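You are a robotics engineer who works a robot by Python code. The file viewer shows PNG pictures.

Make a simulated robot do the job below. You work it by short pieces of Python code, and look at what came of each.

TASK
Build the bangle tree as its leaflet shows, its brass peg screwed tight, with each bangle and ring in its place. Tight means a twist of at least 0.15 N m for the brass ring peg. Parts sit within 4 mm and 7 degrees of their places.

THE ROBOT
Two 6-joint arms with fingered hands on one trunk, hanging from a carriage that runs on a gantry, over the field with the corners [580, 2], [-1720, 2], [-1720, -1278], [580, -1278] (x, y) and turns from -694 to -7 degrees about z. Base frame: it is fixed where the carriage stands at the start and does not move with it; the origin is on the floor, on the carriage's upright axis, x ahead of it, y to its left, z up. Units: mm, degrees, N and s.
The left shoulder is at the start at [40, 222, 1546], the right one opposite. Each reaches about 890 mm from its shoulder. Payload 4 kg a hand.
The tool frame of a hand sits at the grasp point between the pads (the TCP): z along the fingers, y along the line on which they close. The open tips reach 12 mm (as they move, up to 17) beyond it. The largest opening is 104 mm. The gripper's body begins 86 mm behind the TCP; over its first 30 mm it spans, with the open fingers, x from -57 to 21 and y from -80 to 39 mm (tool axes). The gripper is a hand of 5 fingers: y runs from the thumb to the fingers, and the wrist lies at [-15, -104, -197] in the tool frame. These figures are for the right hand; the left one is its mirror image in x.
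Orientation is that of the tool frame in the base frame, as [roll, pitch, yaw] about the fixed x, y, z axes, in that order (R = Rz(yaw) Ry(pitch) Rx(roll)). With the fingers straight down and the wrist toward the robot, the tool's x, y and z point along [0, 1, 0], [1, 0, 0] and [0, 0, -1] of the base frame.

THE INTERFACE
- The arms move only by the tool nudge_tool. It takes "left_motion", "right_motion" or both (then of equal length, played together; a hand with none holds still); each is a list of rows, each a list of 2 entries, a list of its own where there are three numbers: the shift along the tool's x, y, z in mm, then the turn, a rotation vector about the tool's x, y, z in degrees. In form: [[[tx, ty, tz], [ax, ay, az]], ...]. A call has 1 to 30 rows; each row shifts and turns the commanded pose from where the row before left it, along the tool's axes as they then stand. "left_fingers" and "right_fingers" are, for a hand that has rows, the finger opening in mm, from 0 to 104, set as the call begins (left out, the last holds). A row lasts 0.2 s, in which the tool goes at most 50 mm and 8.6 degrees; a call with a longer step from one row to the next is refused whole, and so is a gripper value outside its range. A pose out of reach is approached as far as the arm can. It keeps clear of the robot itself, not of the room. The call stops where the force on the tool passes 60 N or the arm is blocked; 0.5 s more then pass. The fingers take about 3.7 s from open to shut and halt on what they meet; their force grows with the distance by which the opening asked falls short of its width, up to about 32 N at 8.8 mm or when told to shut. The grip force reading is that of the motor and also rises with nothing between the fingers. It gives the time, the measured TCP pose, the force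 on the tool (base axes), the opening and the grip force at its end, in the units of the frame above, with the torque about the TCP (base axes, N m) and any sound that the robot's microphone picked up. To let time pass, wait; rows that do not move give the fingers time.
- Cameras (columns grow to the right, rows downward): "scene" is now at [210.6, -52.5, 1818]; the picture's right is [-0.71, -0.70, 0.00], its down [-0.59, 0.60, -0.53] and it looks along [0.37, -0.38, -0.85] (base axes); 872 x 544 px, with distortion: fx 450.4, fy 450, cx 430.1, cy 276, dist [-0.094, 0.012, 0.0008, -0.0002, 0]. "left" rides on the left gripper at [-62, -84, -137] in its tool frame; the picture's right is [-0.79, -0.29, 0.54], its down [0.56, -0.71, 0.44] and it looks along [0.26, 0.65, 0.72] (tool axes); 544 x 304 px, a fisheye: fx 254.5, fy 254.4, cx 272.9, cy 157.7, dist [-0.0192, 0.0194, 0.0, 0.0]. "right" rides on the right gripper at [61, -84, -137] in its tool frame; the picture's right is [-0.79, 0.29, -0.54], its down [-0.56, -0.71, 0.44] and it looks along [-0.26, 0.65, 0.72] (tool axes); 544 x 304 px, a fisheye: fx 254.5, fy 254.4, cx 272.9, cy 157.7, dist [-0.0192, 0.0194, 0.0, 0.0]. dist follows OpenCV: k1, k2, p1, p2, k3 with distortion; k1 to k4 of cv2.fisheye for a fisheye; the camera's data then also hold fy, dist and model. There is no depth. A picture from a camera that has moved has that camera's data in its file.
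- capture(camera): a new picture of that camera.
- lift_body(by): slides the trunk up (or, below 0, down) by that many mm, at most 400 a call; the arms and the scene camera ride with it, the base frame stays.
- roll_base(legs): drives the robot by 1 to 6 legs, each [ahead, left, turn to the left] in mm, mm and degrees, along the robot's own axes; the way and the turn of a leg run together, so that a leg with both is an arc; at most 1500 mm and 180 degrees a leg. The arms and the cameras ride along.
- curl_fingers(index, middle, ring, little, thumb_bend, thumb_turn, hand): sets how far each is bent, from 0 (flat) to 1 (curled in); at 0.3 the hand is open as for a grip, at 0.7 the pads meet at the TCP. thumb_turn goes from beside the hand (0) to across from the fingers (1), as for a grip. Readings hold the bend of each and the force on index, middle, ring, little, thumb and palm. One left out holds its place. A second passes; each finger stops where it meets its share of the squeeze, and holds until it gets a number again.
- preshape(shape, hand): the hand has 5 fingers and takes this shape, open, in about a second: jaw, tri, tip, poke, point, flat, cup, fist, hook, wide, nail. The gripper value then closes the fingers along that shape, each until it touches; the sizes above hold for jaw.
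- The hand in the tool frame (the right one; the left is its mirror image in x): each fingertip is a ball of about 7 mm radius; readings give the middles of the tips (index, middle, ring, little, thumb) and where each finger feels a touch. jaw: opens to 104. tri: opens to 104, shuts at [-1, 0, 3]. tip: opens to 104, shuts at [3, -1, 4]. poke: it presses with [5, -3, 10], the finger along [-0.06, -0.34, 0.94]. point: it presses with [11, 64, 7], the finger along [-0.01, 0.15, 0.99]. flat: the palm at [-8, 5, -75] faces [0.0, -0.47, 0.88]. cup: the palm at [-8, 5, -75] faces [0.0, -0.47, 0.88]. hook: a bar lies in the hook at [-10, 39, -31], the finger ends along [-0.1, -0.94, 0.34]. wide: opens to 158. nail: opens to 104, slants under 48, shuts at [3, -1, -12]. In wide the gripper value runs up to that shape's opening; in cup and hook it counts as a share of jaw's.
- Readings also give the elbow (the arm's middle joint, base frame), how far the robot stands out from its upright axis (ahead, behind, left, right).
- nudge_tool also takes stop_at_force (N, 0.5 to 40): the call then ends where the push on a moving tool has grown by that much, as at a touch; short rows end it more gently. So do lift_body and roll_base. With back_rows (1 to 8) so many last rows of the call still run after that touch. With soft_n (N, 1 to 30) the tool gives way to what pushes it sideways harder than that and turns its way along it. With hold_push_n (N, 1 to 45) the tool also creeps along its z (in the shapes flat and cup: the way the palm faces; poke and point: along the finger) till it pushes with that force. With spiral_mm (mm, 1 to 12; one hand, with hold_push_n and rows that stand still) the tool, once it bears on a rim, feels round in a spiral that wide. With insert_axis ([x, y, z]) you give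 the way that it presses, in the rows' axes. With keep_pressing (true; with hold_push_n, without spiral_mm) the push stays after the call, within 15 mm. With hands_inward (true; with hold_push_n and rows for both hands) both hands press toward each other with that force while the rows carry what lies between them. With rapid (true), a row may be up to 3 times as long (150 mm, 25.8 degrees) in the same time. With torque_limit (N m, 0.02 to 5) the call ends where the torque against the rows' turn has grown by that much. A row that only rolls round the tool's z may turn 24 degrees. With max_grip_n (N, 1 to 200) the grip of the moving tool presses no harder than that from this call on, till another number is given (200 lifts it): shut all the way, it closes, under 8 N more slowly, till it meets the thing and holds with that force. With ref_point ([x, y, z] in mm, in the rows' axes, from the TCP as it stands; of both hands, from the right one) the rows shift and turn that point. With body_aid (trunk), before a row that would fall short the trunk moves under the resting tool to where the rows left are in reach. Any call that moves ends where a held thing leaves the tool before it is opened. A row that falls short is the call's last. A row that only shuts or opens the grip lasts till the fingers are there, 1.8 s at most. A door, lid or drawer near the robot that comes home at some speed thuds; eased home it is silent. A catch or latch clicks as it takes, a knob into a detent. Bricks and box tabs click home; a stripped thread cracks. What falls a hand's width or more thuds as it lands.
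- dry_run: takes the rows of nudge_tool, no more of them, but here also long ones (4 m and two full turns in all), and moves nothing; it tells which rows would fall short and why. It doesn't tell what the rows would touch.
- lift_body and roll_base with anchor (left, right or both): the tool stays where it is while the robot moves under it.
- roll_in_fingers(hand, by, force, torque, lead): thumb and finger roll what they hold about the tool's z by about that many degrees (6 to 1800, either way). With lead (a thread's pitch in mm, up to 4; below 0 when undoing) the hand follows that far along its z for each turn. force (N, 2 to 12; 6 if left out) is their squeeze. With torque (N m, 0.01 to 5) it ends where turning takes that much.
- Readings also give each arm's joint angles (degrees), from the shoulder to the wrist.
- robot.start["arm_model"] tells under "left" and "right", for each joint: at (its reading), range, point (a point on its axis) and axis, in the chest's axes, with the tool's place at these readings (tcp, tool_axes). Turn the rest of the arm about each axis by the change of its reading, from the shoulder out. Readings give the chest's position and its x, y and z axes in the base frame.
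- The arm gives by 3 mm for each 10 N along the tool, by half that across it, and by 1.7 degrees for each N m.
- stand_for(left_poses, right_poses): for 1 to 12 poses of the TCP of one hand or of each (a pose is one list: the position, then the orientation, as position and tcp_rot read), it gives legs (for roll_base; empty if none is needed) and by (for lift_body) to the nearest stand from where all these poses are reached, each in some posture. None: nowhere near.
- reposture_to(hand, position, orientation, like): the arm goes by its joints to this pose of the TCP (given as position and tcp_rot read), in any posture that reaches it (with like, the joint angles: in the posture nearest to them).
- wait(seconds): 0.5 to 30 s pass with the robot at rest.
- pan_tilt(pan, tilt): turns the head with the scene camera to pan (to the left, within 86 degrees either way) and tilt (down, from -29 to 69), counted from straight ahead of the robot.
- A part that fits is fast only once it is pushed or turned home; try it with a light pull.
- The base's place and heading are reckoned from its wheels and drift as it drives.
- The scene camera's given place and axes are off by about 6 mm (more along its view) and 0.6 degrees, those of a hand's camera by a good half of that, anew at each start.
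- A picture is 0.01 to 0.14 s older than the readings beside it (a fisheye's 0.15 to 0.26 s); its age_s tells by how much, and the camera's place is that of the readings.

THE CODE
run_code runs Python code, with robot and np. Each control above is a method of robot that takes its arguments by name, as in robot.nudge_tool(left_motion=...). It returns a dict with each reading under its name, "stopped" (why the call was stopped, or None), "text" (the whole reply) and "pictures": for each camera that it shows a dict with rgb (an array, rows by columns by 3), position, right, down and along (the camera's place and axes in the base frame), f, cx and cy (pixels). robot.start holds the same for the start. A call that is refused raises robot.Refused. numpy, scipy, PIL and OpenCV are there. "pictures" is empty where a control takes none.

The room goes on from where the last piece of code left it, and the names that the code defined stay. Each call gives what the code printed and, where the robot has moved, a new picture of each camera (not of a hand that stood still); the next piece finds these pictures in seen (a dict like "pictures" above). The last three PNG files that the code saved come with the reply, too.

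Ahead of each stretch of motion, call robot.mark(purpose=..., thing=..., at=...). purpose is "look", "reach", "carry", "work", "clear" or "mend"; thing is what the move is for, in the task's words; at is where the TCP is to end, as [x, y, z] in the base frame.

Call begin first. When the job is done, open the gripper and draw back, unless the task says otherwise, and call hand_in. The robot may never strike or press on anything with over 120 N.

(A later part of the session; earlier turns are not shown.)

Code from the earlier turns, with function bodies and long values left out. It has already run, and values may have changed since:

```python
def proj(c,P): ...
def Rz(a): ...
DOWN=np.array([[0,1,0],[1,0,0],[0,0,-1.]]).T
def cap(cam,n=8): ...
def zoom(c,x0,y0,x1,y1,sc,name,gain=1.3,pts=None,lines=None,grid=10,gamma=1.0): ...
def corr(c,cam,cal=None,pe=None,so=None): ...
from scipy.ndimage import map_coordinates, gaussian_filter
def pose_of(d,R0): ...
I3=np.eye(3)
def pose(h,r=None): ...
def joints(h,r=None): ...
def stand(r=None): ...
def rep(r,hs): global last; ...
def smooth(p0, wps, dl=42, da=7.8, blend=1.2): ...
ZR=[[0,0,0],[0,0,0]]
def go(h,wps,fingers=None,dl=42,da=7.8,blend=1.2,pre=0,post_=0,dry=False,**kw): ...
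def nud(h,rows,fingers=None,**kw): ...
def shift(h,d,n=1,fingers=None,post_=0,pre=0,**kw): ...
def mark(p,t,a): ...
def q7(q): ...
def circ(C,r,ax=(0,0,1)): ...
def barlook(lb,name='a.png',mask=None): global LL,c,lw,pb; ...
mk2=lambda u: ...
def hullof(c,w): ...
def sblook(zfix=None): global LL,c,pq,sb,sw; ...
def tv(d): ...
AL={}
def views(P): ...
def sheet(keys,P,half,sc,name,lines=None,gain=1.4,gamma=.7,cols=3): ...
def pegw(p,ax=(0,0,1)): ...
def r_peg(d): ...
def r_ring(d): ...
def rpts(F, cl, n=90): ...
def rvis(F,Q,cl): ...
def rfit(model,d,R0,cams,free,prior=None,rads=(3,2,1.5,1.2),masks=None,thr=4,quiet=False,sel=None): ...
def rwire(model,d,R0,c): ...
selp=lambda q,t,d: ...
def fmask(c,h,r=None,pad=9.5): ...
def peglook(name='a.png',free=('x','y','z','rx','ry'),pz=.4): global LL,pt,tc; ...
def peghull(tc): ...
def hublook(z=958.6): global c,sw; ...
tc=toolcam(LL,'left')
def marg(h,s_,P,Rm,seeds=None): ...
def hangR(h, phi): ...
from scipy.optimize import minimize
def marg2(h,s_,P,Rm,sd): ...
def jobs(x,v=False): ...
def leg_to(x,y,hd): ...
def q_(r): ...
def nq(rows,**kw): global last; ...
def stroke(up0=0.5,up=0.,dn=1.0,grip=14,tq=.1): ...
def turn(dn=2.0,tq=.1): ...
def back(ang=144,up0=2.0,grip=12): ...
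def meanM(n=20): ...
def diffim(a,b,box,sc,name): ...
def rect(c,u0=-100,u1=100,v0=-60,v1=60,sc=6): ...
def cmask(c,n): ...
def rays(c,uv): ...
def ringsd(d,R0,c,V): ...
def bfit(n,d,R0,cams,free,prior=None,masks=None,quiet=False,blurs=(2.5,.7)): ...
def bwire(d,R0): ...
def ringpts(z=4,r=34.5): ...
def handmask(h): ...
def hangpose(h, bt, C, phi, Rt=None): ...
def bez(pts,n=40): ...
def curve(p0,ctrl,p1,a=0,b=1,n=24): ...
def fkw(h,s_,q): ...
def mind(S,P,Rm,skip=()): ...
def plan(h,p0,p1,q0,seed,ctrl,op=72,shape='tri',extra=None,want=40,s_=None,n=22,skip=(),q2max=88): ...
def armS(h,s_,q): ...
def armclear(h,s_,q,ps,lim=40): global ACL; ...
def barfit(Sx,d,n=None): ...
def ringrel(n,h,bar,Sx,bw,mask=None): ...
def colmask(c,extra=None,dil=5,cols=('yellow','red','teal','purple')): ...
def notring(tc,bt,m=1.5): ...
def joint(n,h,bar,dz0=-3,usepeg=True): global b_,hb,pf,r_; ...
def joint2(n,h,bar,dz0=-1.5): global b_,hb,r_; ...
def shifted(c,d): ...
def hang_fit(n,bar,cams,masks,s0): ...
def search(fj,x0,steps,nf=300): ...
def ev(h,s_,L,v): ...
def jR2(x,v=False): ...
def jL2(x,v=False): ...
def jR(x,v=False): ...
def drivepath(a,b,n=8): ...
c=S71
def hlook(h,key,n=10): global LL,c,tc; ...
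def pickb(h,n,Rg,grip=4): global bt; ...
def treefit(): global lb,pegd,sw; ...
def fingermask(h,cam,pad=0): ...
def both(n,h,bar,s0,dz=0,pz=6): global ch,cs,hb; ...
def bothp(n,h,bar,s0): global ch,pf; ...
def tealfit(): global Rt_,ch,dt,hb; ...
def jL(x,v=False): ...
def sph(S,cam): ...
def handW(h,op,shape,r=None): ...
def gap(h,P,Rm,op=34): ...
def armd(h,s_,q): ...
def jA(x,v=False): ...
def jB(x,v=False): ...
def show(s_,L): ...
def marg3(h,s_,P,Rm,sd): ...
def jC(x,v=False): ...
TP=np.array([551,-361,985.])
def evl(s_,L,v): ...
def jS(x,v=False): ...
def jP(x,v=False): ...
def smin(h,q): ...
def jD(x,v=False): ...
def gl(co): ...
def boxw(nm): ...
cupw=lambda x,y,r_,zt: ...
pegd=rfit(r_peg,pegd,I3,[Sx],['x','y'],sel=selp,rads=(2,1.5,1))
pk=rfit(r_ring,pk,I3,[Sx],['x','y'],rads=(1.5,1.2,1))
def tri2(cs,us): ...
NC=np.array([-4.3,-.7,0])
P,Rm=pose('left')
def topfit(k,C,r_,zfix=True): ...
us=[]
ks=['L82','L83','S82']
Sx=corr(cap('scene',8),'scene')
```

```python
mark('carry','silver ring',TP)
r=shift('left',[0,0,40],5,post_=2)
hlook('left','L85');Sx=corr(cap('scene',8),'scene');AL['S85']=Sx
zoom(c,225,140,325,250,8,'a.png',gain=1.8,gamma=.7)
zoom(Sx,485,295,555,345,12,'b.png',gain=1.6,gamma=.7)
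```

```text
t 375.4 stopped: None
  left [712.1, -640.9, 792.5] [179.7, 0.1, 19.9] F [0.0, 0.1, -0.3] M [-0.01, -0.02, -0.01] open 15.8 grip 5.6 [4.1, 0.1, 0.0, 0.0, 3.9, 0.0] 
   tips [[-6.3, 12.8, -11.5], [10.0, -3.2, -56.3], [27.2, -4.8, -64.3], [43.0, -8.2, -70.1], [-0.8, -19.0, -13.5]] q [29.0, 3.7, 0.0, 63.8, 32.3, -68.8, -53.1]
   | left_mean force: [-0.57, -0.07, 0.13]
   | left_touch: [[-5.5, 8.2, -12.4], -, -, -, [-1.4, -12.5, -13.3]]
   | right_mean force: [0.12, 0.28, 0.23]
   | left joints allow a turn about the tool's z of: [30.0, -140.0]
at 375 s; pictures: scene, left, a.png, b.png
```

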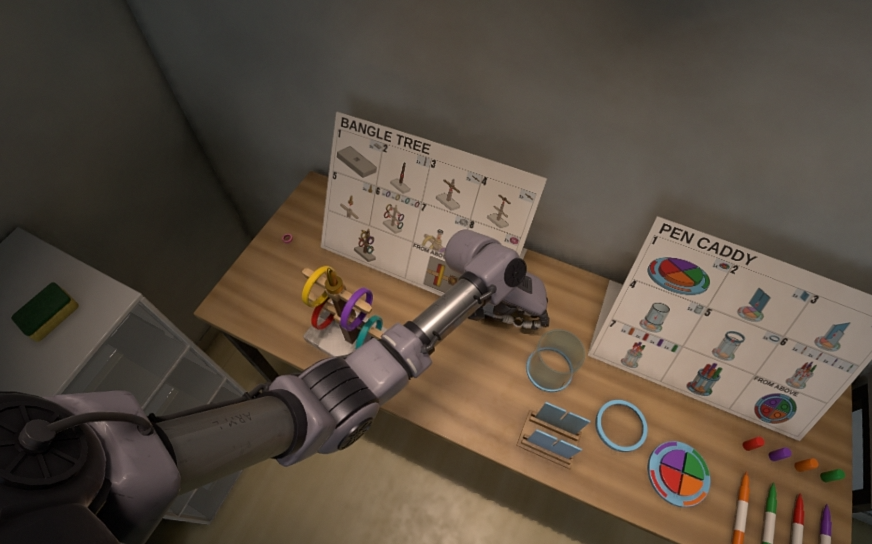

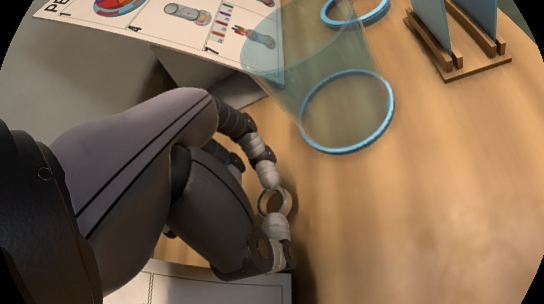

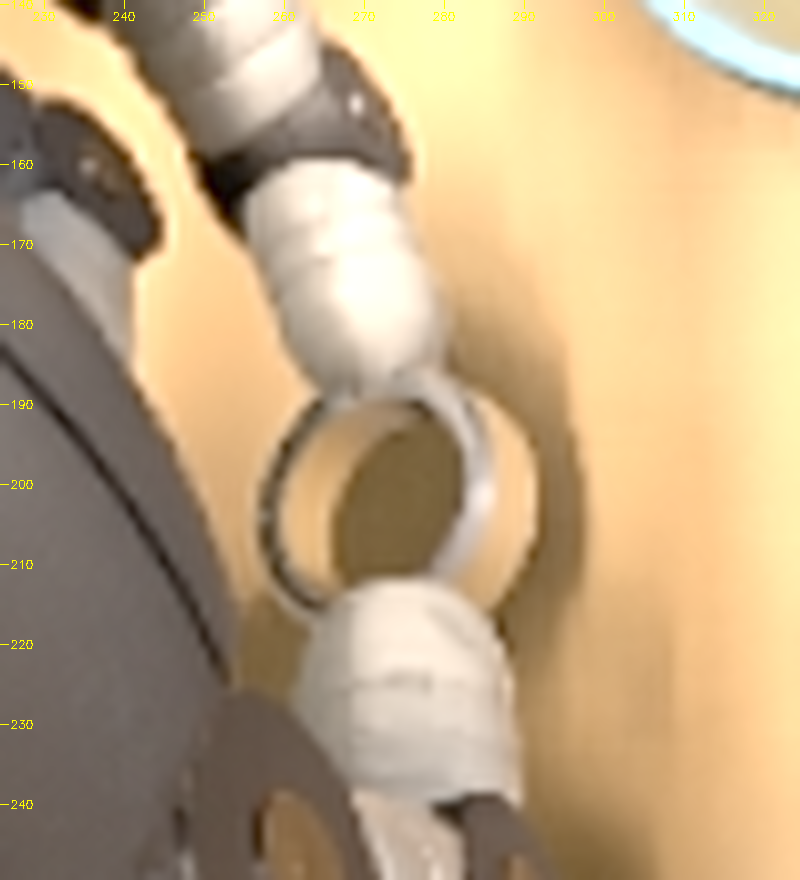

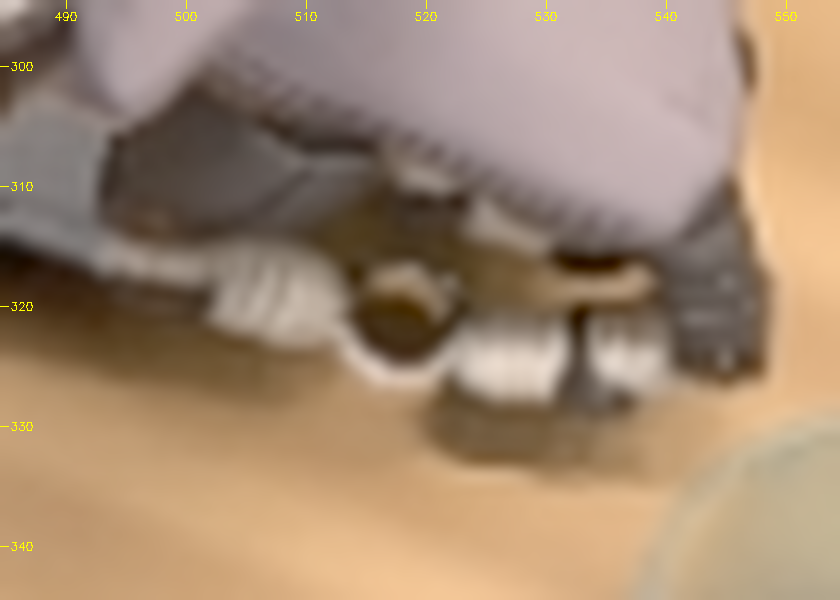

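```python
fm=lambda u:(np.hypot(u[:,0]-269.5,u[:,1]-178)>12.5)&(np.hypot(u[:,0]-276,u[:,1]-225)>15)
Rt0=np.diag([1.,-1,-1])
gs=rfit(r_ring,dict(pk,x=-3.5,y=-2.2,z=-10.3),Rt0,[tc],['x','y','z','rx','ry'],prior=dict(x=1,y=.7,z=1,rx=8,ry=8),masks=[fm],rads=(2,1.5,1.2,1))
gs2=rfit(r_ring,gs,Rt0,[tc],['x','y','z','rx','ry','h','ro','ri'],prior=dict(x=1,y=.7,z=1,rx=8,ry=8),masks=[fm],rads=(1.5,1.2,1))
zoom(tc,245,170,305,230,14,'a.png',gain=1.6,gamma=.8,lines=rwire(r_ring,gs2,Rt0,tc))
r=rep(robot.lift_body(by=245),['left']);print(stand())
```

```text
{'x': -3.84, 'y': -4.03, 'z': -12.75, 'rx': -0.55, 'ry': -1.46} n [178] mad 0.14
{'x': -3.8, 'y': -4.06, 'z': -12.74, 'rx': -0.22, 'ry': -1.9, 'h': 6.41, 'ro': 11.09, 'ri': 8.68} n [179] mad 0.14
t 379.0 stopped: None
  left [712.7, -641.2, 1036.7] [179.7, 0.1, 19.9] F [-0.7, -0.1, -1.3] M [0.01, -0.01, 0.01] open 15.8 grip 4.8 [4.0, 0.0, 0.0, 0.0, 3.9, 0.0] 
   tips [[-6.3, 12.8, -11.5], [10.0, -3.2, -56.3], [27.2, -4.8, -64.3], [43.0, -8.2, -70.1], [-0.8, -19.0, -13.5]] q [29.1, 3.7, 0.0, 63.7, 32.3, -68.7, -53.1]
   | left_touch: [[-5.7, 7.6, -12.5], -, -, -, [-1.2, -13.2, -13.2]]
(69.6, -603.4, 1563.5, np.float64(-23.496509631903994))
at 379 s; pictures: scene, right, left, a.png
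```

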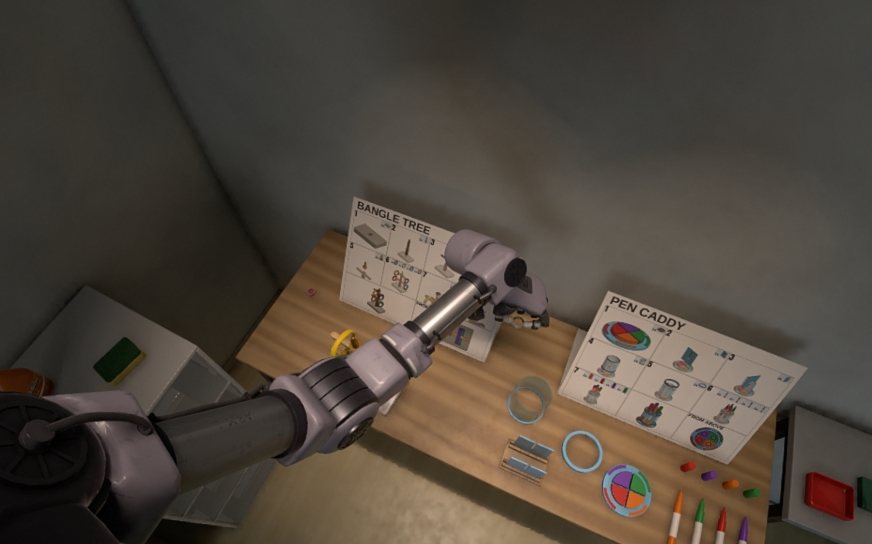

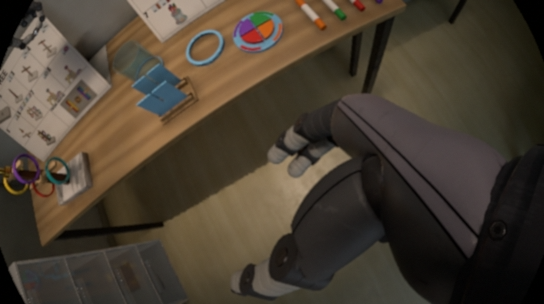

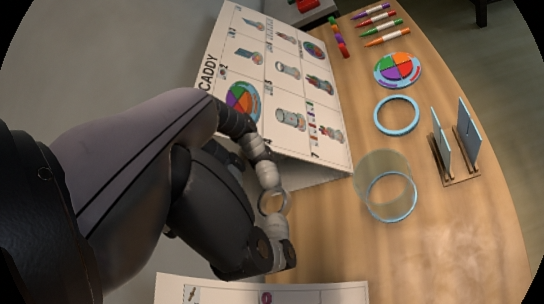

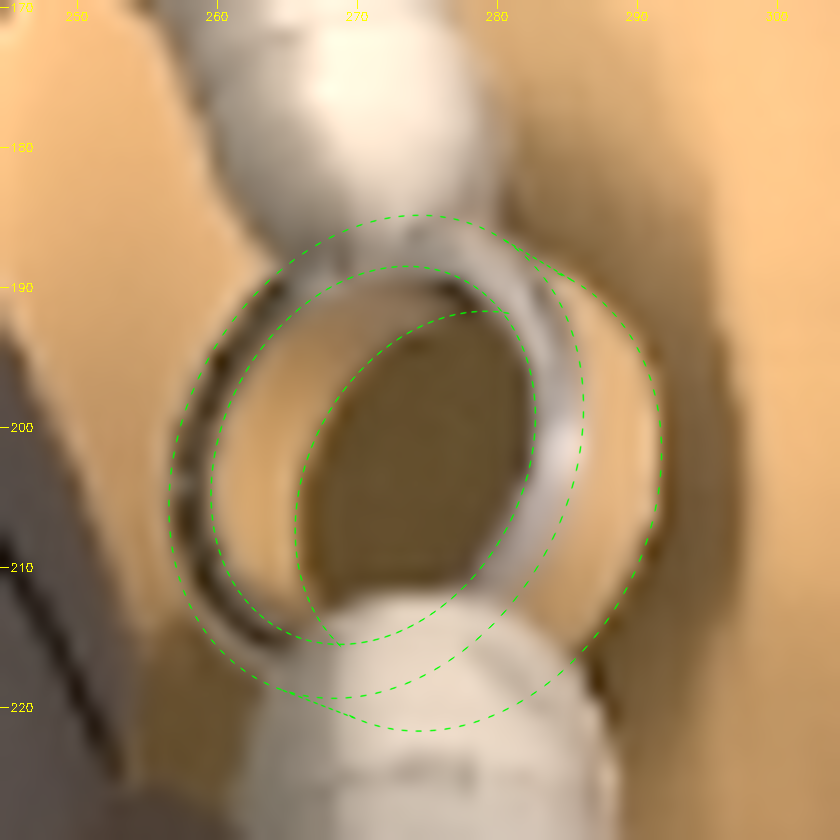

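```python
RT=Rz(-40)@DOWN;GC=np.array([-3.4,-3.2,-11.5]);PG=np.array([551.,-360.5,0])
P1=PG-RT@GC+[0,0,1047.5];P,Rm=pose('left');print(P1)
w=[(P*.5+P1*.5+[0,0,18],Rz(-54)@DOWN,36),(P*.1+P1*.9+[0,0,14],Rz(-41)@DOWN,34),(P1,RT,16)]
sm=smooth(pose('left'),w);armclear('left',stand(),joints('left'),sm,70);print([p[0].round().tolist() for p in sm]);go('left',w,dry=True)
r=go('left',w,post_=2)
hlook('left','L86');Sx=corr(cap('scene',10),'scene');AL['S86']=Sx
P,Rm=pose('left')
zoom(c,235,160,345,280,8,'a.png',gain=1.6,gamma=.7,lines=rwire(r_peg,pegd,I3,c))
sheet([Sx],[551,-360,1020],35,12,'b.png',lines=rwire(r_peg,pegd,I3,Sx)+[circ(P+Rm@GC+[0,0,3.2],9.8)],cols=1)
```

```text
[ 555.64 -359.95 1036.  ]
 arm {} end [-28.  42. 111.  40. -41.  -4.] min [-28.   4.  68.  32. -71. -51.] max [ 26.  42. 112.  40. -41.  -4.] err 0.000
[[706.0, -629.0, 1038.0], [689.0, -599.0, 1042.0], [672.0, -569.0, 1046.0], [655.0, -538.0, 1050.0], [638.0, -508.0, 1053.0], [622.0, -479.0, 1054.0], [606.0, -450.0, 1052.0], [590.0, -421.0, 1051.0], [574.0, -394.0, 1050.0], [565.0, -377.0, 1045.0], [559.0, -365.0, 1039.0], [556.0, -360.0, 1036.0]]
12 every row is in reach
left fingertips at the last pose, as now bent (base frame): [[560.0, -373.0, 1050.0], [559.0, -350.0, 1095.0], [568.0, -336.0, 1102.0], [576.0, -322.0, 1108.0], [540.0, -348.0, 1051.0]]
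t 381.8 stopped: None
  left [554.5, -359.1, 1037.5] [-179.9, -0.2, 49.9] F [-0.6, -0.1, -0.5] M [-0.03, -0.01, -0.02] open 15.9 grip 4.9 [4.6, 0.0, 0.0, 0.0, 4.6, 0.0] 
   tips [[-6.3, 12.8, -11.5], [10.0, -3.2, -56.3], [27.2, -4.8, -64.3], [43.0, -8.2, -70.1], [-0.6, -18.0, -13.3]] q [-28.7, 42.8, 0.0, 110.8, 39.5, -40.5, -3.4]
   | left_mean force: [0.38, -0.27, -0.15]
   | left_touch: [[-6.2, 8.5, -11.5], -, -, -, [-0.7, -12.2, -12.7]]
   | right_mean force: [-0.05, 0.02, -0.05]
   | left joints allow a turn about the tool's z of: [110.0, -150.0]
at 382 s; pictures: scene, left, a.png, b.png
```

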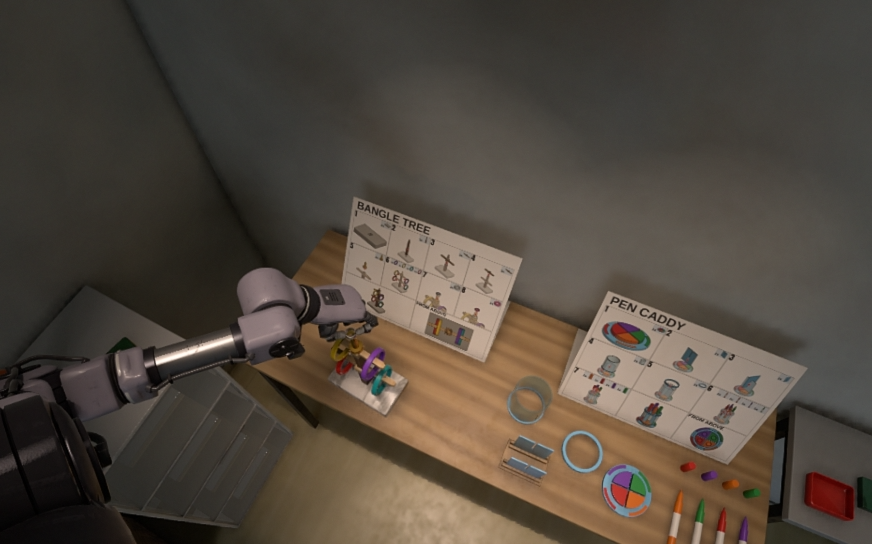

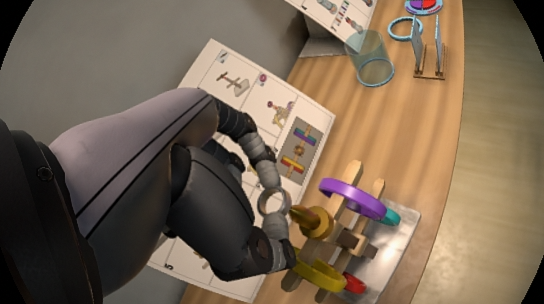

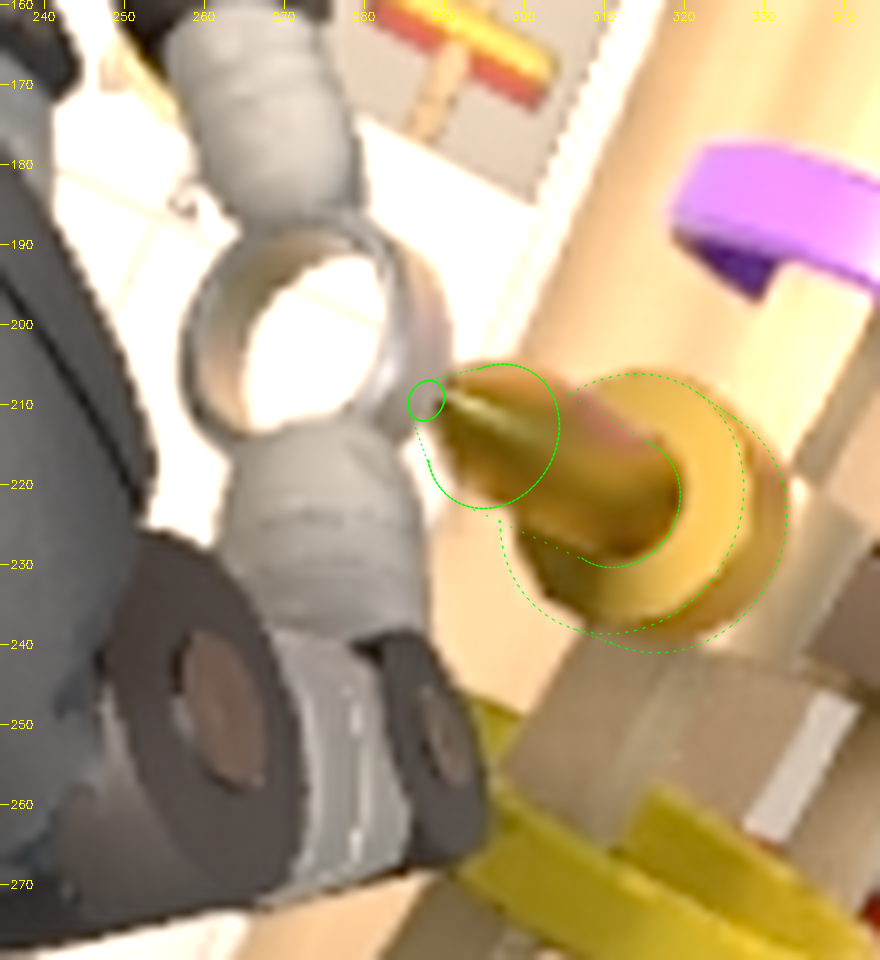

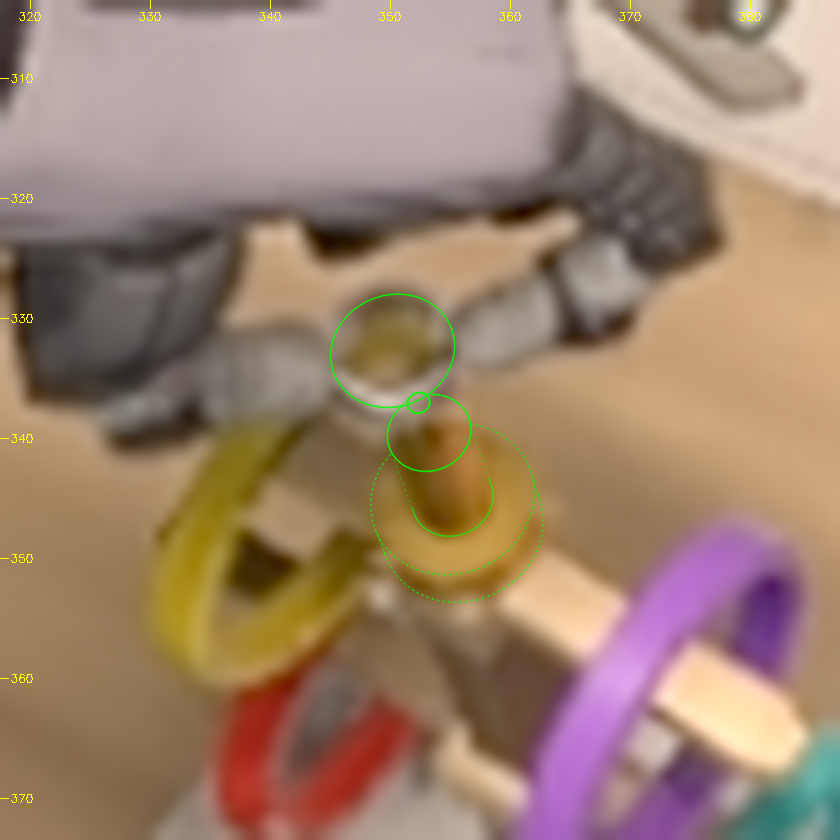

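```python
gs=rfit(r_ring,dict(gs2,x=-3.4,y=-2.5,z=-11.5),Rt0,[tc],['x','y','rx','ry'],prior=dict(rx=8,ry=8),masks=[fm],rads=(2,1.5,1.2,1))
gs_=rfit(r_ring,gs,Rt0,[tc],['x','y','z','rx','ry'],prior=dict(rx=8,ry=8),masks=[fm],rads=(1.5,1.2,1))
pm=lambda u:np.hypot(u[:,0]-274,u[:,1]-203)>20
pa=rfit(r_peg,pegd,I3,[c],['x','y'],masks=[pm],rads=(2.5,2,1.5,1))
pb_=rfit(r_peg,pegd,I3,[Sx],['x','y'],masks=[lambda u:u[:,1]>340],sel=selp,rads=(1.5,1.2,1))
pc=rfit(r_peg,pa,I3,[c,Sx],['x','y','z'],masks=[pm,lambda u:u[:,1]>340],sel=selp,rads=(1.5,1.2,1))
Cw=P+Rm@pose_of(gs,Rt0)[0];print('ring world',Cw,P+Rm@pose_of(gs_,Rt0)[0]);print('scene ring',topfit(Sx,Cw+[0,0,3.2],9.8))
zoom(c,245,175,345,255,10,'a.png',gain=1.3,gamma=.8,lines=rwire(r_peg,pa,I3,c)+[circ(Cw+[0,0,3.2],8.6),circ(Cw-[0,0,3.2],8.6),np.array([Cw,Cw-[0,0,57]])])
```

```text
{'x': -3.12, 'y': -2.76, 'rx': 2.24, 'ry': 0.57} n [177] mad 0.23
{'x': -2.3, 'y': -1.5, 'z': -9.6, 'rx': 1.55, 'ry': 1.17} n [182] mad 0.13
{'x': 550.38, 'y': -361.31} n [274] mad 0.26
{'x': 550.59, 'y': -360.54} n [175] mad 0.13
{'x': 550.1, 'y': -361.15, 'z': 980.85} n [191, 176] mad 0.15
ring world [ 550.37 -359.75 1048.99] [ 551.87 -359.93 1047.09]
scene ring [ 551.81 -359.06   10.38]
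at 382 s; pictures: a.png
```

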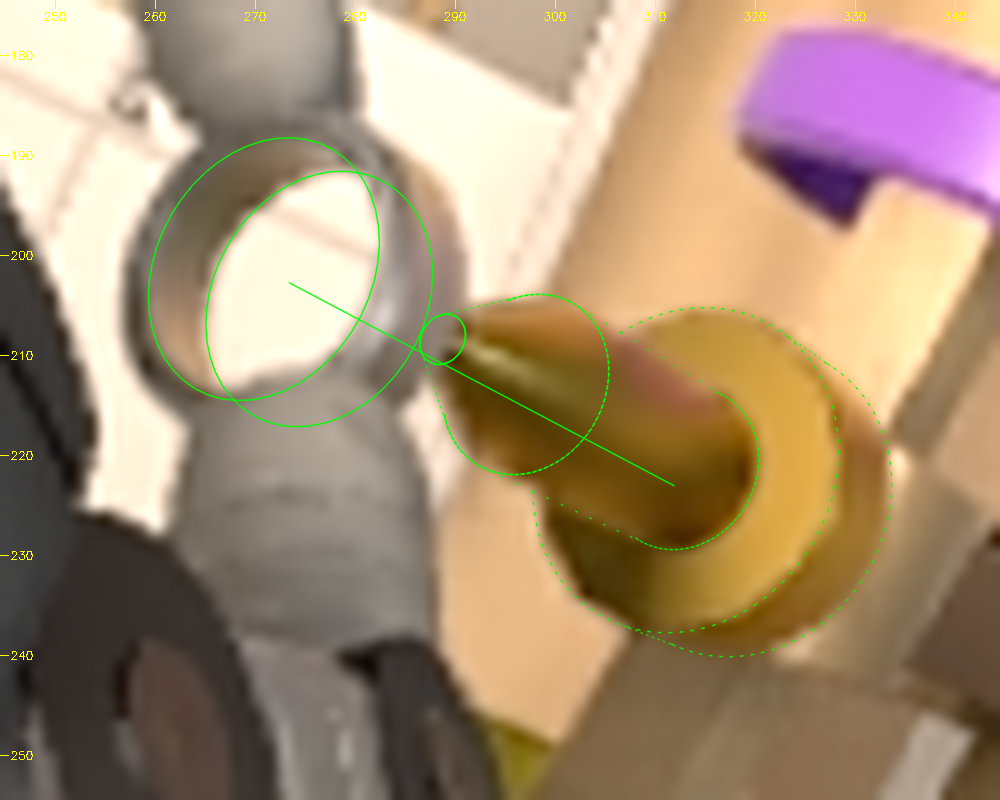

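```python
r=go('left',[(P+[-.8,-1.3,-10],Rm,8),(P+[-.8,-1.3,-26],Rm,8)],post_=2)
def ringpeg(key,gz=-10.3):
    global Sx,P,Rm,gs,pa,Cw
    hlook('left','L'+key);Sx=corr(cap('scene',10),'scene');AL['S'+key]=Sx;P,Rm=pose('left')
    gs=rfit(r_ring,dict(gs,z=gz),Rt0,[tc],['x','y','rx','ry'],prior=dict(rx=4,ry=4),masks=[fm],rads=(2,1.5,1.2,1))
    pa=rfit(r_peg,pa,I3,[c],['x','y'],masks=[pm],rads=(2.5,2,1.5,1));Cw=P+Rm@pose_of(gs,Rt0)[0];print('ring',Cw)
    zoom(c,235,165,335,255,10,'a.png',gain=1.3,gamma=.8,lines=rwire(r_peg,pa,I3,c))
    sheet([Sx],[551,-360,1005],35,12,'b.png',cols=1)
ringpeg('87')
```

```text
t 383.3 stopped: None
  left [552.2, -361.6, 1012.5] [-179.9, -0.2, 49.9] F [0.4, -0.4, -0.6] M [0.02, -0.02, 0.01] open 15.9 grip 5.5 [4.6, 0.1, 0.0, 0.1, 4.5, 0.0] 
   tips [[-6.3, 12.8, -11.5], [10.0, -3.2, -56.3], [27.2, -4.8, -64.3], [43.0, -8.2, -70.1], [-0.6, -18.0, -13.3]] q [-26.0, 37.8, 0.0, 106.5, 39.9, -40.8, -9.4]
   | left_mean force: [0.34, 0.17, 0.03]
   | left_touch: [[-6.0, 7.2, -12.2], -, -, -, [-1.3, -12.6, -13.4]]
   | right_mean force: [-0.39, 0.35, 0.09]
   | left joints allow a turn about the tool's z of: [110.0, -160.0]
{'x': -2.62, 'y': -1.97, 'rx': 1.62, 'ry': 0.77} n [158] mad 0.25
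{'x': 550.13, 'y': -361.72} n [146] mad 0.23
ring [ 548.99 -362.38 1022.79]
at 383 s; pictures: scene, left, a.png, b.png
```

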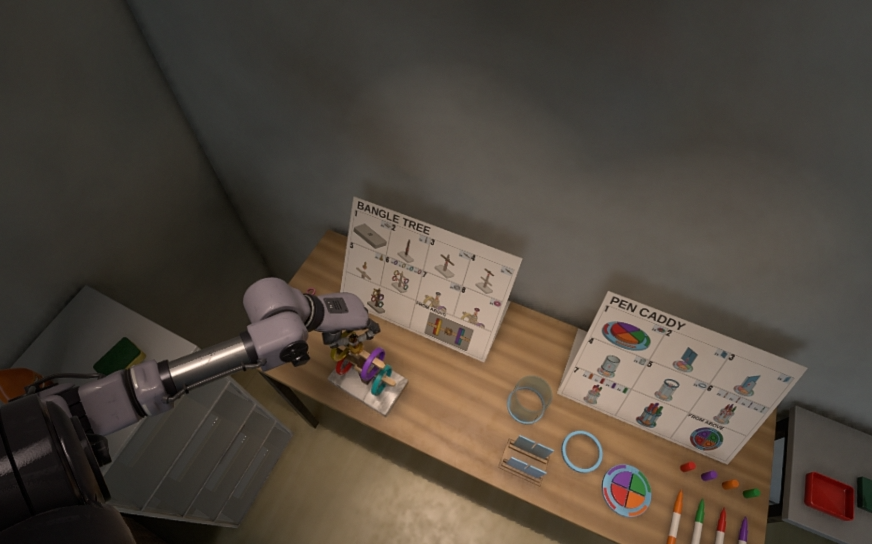

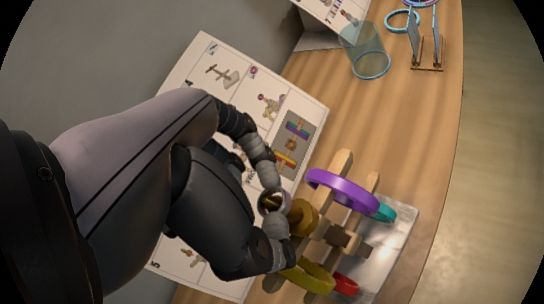

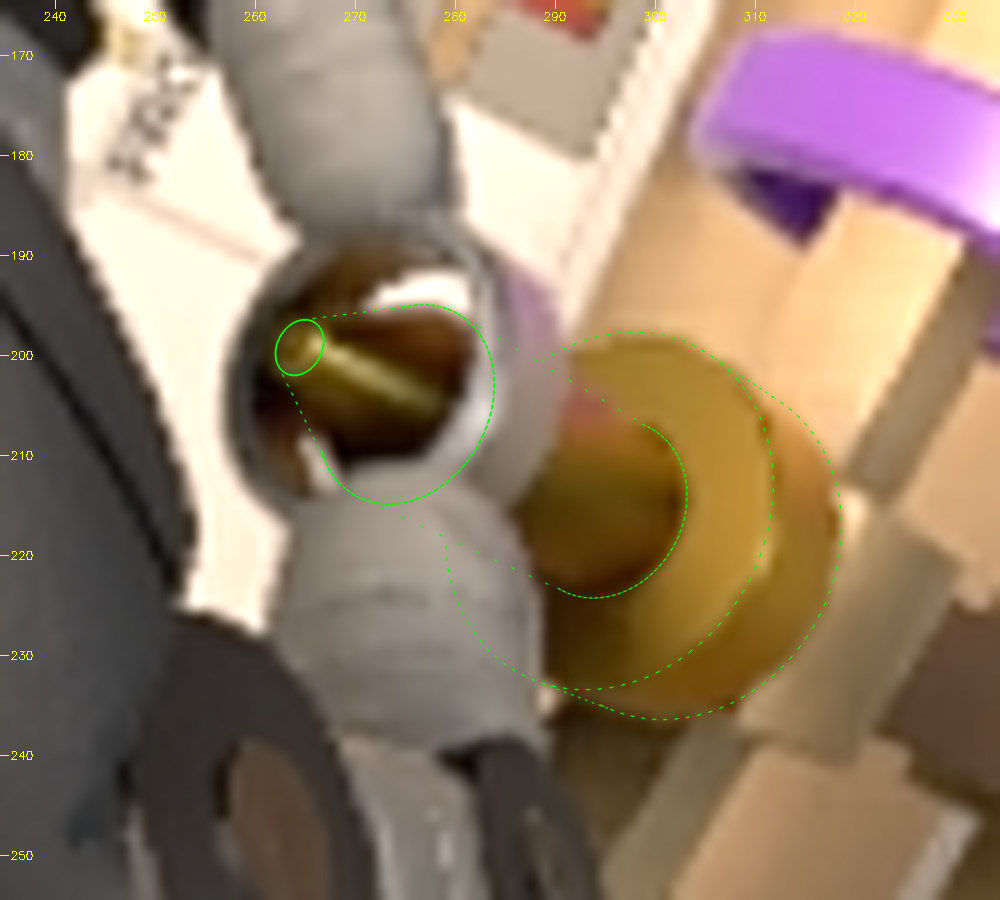

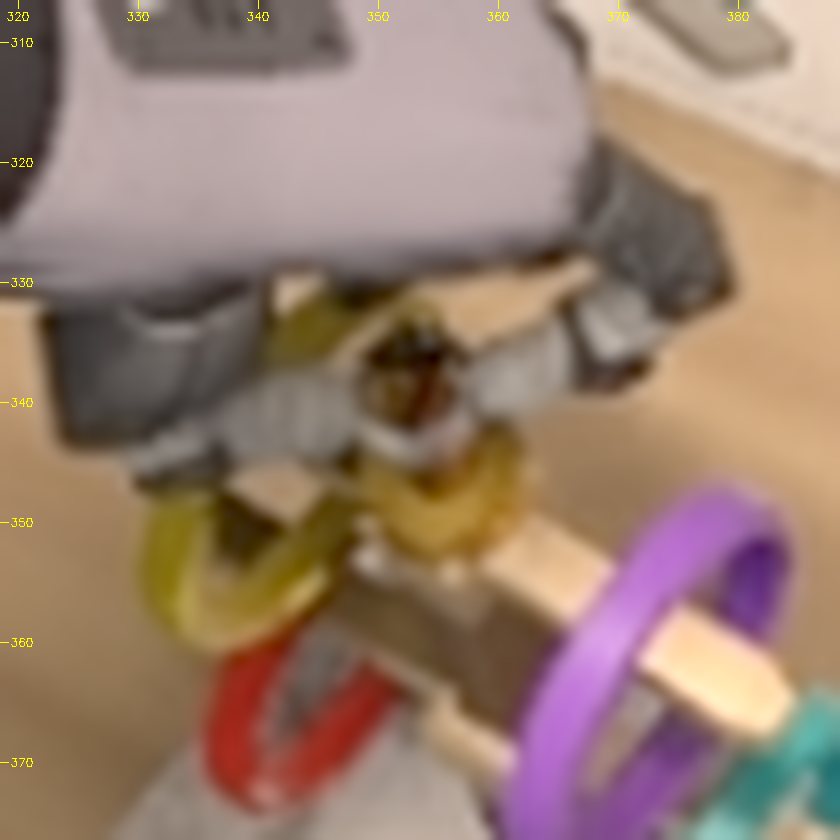

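```python
r=go('left',[(P+[.8,.6,-4],Rm,5),(P+[.8,.6,-19],Rm,5),(P+[.8,.6,-26],Rm,2.5)],post_=2,stop_at_force=1.8)
ringpeg('88')
```

```text
t 385.5 stopped: None
  left [553.5, -360.5, 985.9] [-179.9, -0.2, 49.9] F [0.5, -0.4, 0.0] M [-0.01, -0.04, 0.01] open 15.9 grip 5.2 [4.6, 0.0, 0.1, 0.1, 4.7, 0.1] 
   tips [[-6.3, 12.8, -11.5], [10.0, -3.2, -56.3], [27.2, -4.8, -64.3], [43.0, -8.2, -70.1], [-0.6, -18.0, -13.3]] q [-23.6, 34.4, 0.0, 101.5, 41.2, -39.9, -15.1]
   | left_mean force: [0.28, -0.3, -0.07]
   | left_touch: [[-5.8, 7.6, -12.2], -, -, -, [-1.2, -12.9, -13.4]]
   | right_mean force: [0.37, -0.26, -0.37]
   | left joints allow a turn about the tool's z of: [120.0, -170.0]
{'x': -2.81, 'y': -1.74, 'rx': 0.37, 'ry': -0.55} n [107] mad 0.14
{'x': 550.45, 'y': -361.84} n [163] mad 0.26
ring [ 550.35 -361.57  996.19]
at 386 s; pictures: scene, left, a.png, b.png
```

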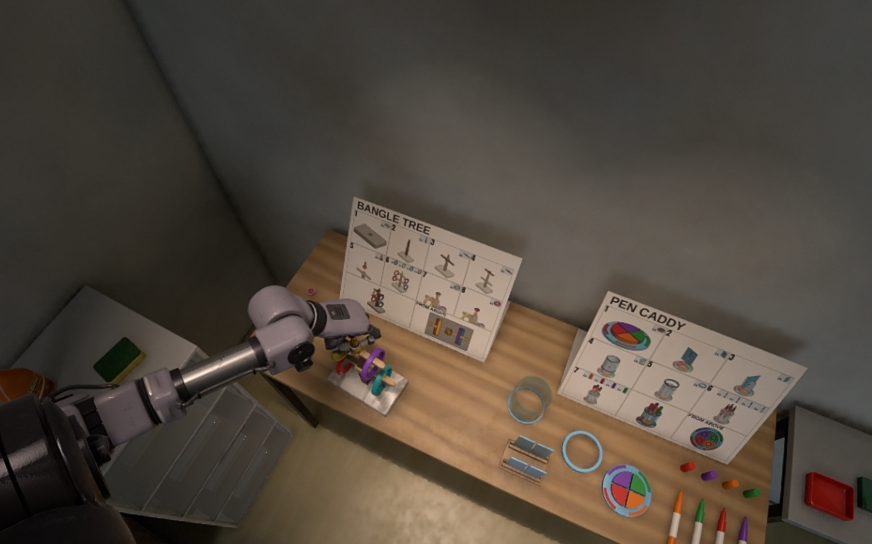

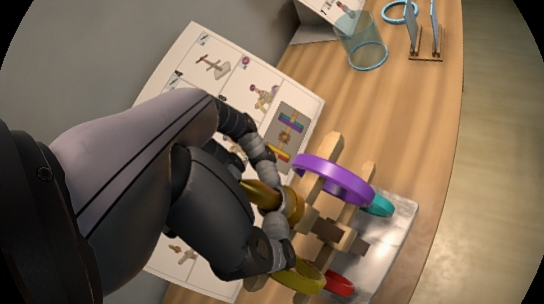

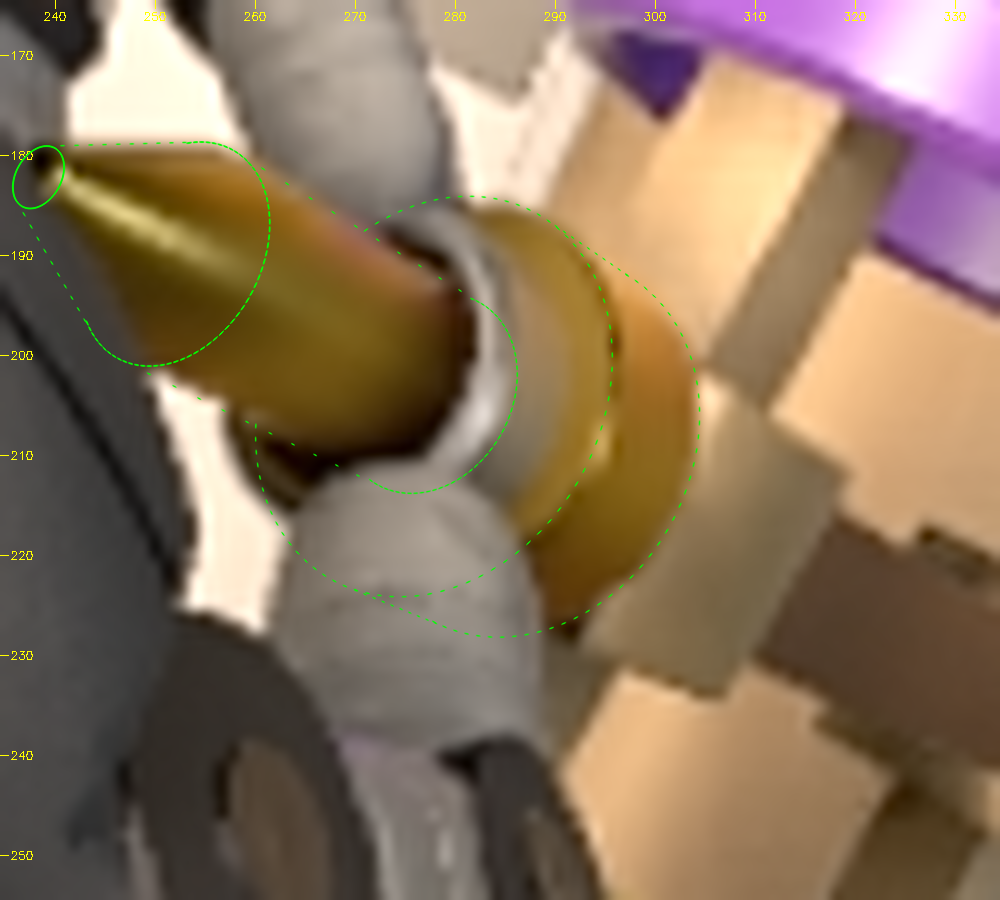

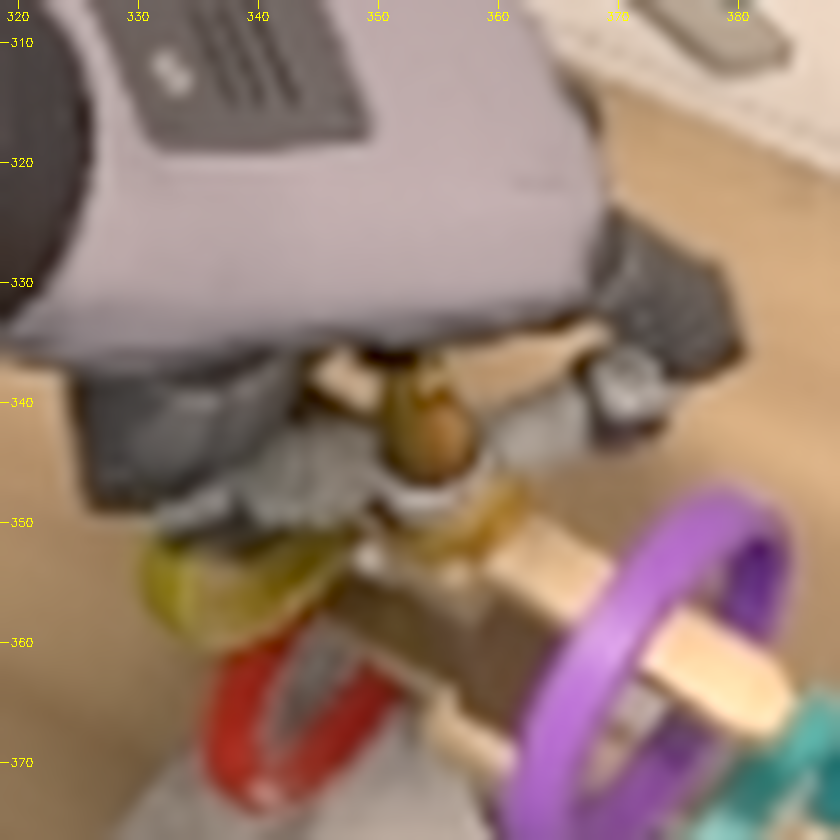

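```python
PSEAT=P.copy();RSEAT=Rm.copy()
mark('clear','silver ring',P+[0,0,58])
r=nud('left',[ZR]*2,fingers=33)
hlook('left','L89');Sx=corr(cap('scene',10),'scene');AL['S89']=Sx;P,Rm=pose('left')
zoom(c,225,150,335,255,9,'a.png',gain=1.3,gamma=.8);sheet([Sx],[551,-360,1005],35,12,'b.png',cols=1)
st=stand();sl=(st[0],st[1],1321,st[3]);PKr=np.array([707.8,-94.3,0])
for y in (10,15,20,25,30):
    RPK=Rz(y)@DOWN;o=[]
    for z in (755,830):
        m,q,d=marg3('left',sl,PKr-RPK@NC+[0,0,z],RPK,[3,42,54,21,-35,41]);o+=[round(m),q.round().tolist(),round(smin('left',q),2),d]
    print(y,*o,min(armd('left',(st[0],st[1],zz,st[3]),q) for zz in range(1321,1564,20)))
```

```text
t 387.1 stopped: None
  left [553.4, -360.5, 986.0] [-179.9, -0.2, 49.9] F [-0.3, 0.2, -0.3] M [-0.01, 0.01, -0.02] open 34.0 grip 0.0 [0.0, 0.1, 0.0, 0.0, 0.0, 0.0] 
   tips [[-8.3, 23.0, -11.6], [10.4, -4.4, -47.3], [26.7, -7.7, -55.9], [42.1, -10.3, -62.0], [0.1, -24.5, -11.9]] q [-23.7, 34.4, 0.0, 101.5, 41.2, -39.9, -15.1]
   | left_mean force: [-0.07, 0.0, -0.06]
   | right_mean force: [0.23, -0.07, 0.07]
   | left joints allow a turn about the tool's z of: [120.0, -170.0]
10 15 [2.0, 46.0, 52.0, 46.0, -30.0, 9.0] 0.16 (98, 'lbar') 19 [-11.0, 57.0, 71.0, 45.0, -34.0, 28.0] 0.19 (105, 'sbar') (105, 'sbar')
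15 16 [2.0, 45.0, 53.0, 38.0, -31.0, 20.0] 0.18 (87, 'lbar') 21 [-11.0, 56.0, 72.0, 38.0, -36.0, 37.0] 0.21 (97, 'sbar') (97, 'sbar')
20 17 [2.0, 44.0, 54.0, 30.0, -32.0, 30.0] 0.19 (77, 'lbar') 24 [-11.0, 55.0, 72.0, 33.0, -39.0, 44.0] 0.22 (89, 'sbar') (89, 'sbar')
25 19 [2.0, 43.0, 54.0, 24.0, -34.0, 39.0] 0.21 (69, 'lbar') 27 [-10.0, 54.0, 73.0, 28.0, -42.0, 51.0] 0.24 (81, 'sbar') (81, 'sbar')
30 20 [2.0, 42.0, 54.0, 19.0, -36.0, 46.0] 0.23 (62, 'lbar') 25 [-9.0, 53.0, 73.0, 25.0, -45.0, 57.0] 0.25 (74, 'sbar') (74, 'sbar')
at 387 s; pictures: scene, left, a.png, b.png
```

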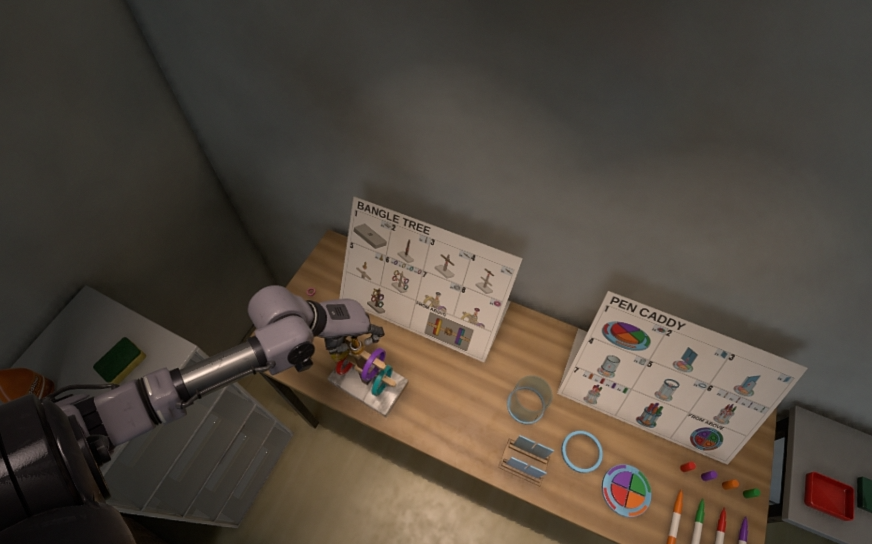

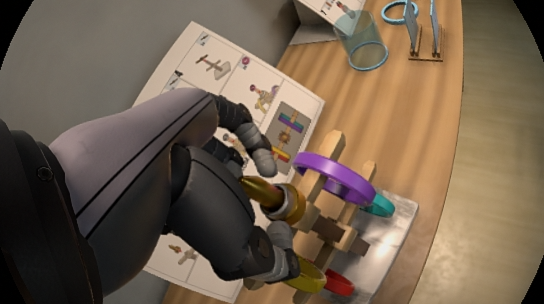

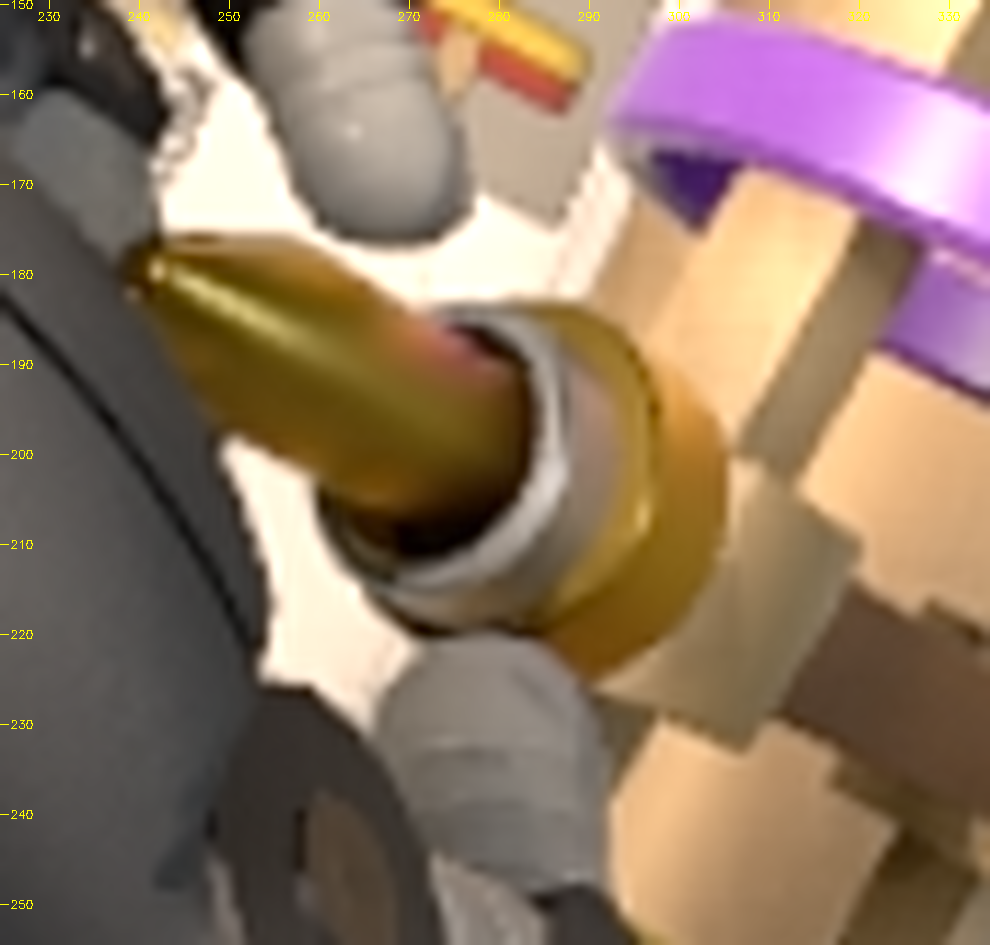

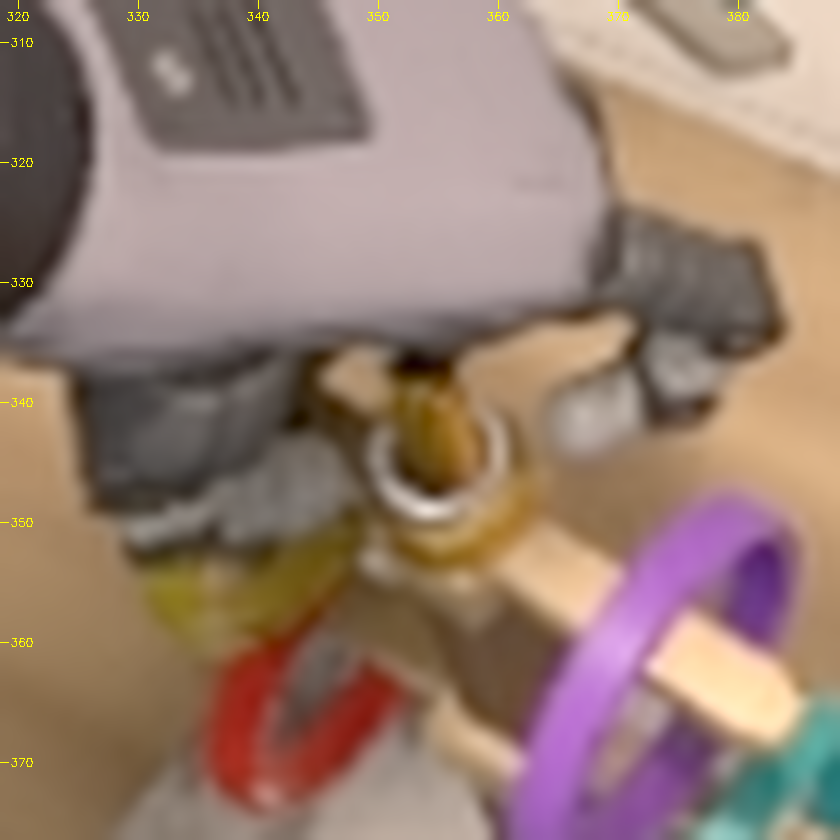

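```python
RPK=Rz(25)@DOWN;NC=np.array([-4.0,-1.0,0]);P2=PKr-RPK@NC+[0,0,1050]
w=[(P+[0,0,12],Rm,6),(P+[0,0,62],Rm,20),(P*.6+P2*.4+[0,0,45],Rz(-14)@DOWN,38),(P2,RPK,38)]
sm=smooth(pose('left'),w);armclear('left',stand(),joints('left'),sm,70);print([p[0].round().tolist() for p in sm]);go('left',w,dry=True)
mark('reach','pink ring',PKr-RPK@NC+[0,0,756])
r=go('left',w,post_=1)
Sx=corr(cap('scene',10),'scene');AL['S90']=Sx;sheet([Sx],[551,-360,940],45,10,'b.png',cols=1)
print(min(armd('left',(st[0],st[1],zz,st[3]),joints('left')) for zz in range(1321,1564,20)),stand())
```

```text
arm {} end [ -7.  51.  68.  27. -40.  47.] min [-32.  35.  68.  27. -41. -14.] max [ -7.  55. 112.  41. -32.  47.] err 0.000
[[553.0, -360.0, 988.0], [553.0, -360.0, 994.0], [553.0, -360.0, 1003.0], [553.0, -360.0, 1021.0], [554.0, -360.0, 1039.0], [563.0, -344.0, 1049.0], [580.0, -313.0, 1052.0], [597.0, -283.0, 1054.0], [615.0, -253.0, 1056.0], [632.0, -223.0, 1055.0], [649.0, -192.0, 1054.0], [666.0, -162.0, 1053.0], [684.0, -132.0, 1052.0], [700.0, -102.0, 1050.0], [707.0, -90.0, 1050.0]]
15 every row is in reach
left fingertips at the last pose, as now bent (base frame): [[731.0, -87.0, 1061.0], [699.0, -82.0, 1098.0], [689.0, -69.0, 1106.0], [680.0, -56.0, 1112.0], [685.0, -99.0, 1062.0]]
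t 390.6 stopped: None
  left [704.9, -89.3, 1049.8] [-179.9, -0.2, 115.5] F [-0.6, -0.5, 0.7] M [-0.02, -0.04, -0.02] open 33.9 grip 0.1 [0.0, 0.0, 0.0, 0.0, 0.0, 0.1] 
   tips [[-8.3, 23.0, -11.6], [9.8, -4.5, -46.6], [26.3, -6.7, -55.9], [42.1, -10.3, -62.0], [0.1, -24.5, -11.9]] q [-6.3, 50.4, 0.0, 67.1, 26.7, -40.3, 47.2]
   | left joints allow a turn about the tool's z of: [30.0, -80.0]
(79, 'sbar') (69.5, -603.5, 1563.5, np.float64(-23.496509631903994))
at 391 s; pictures: scene, left, b.png
```

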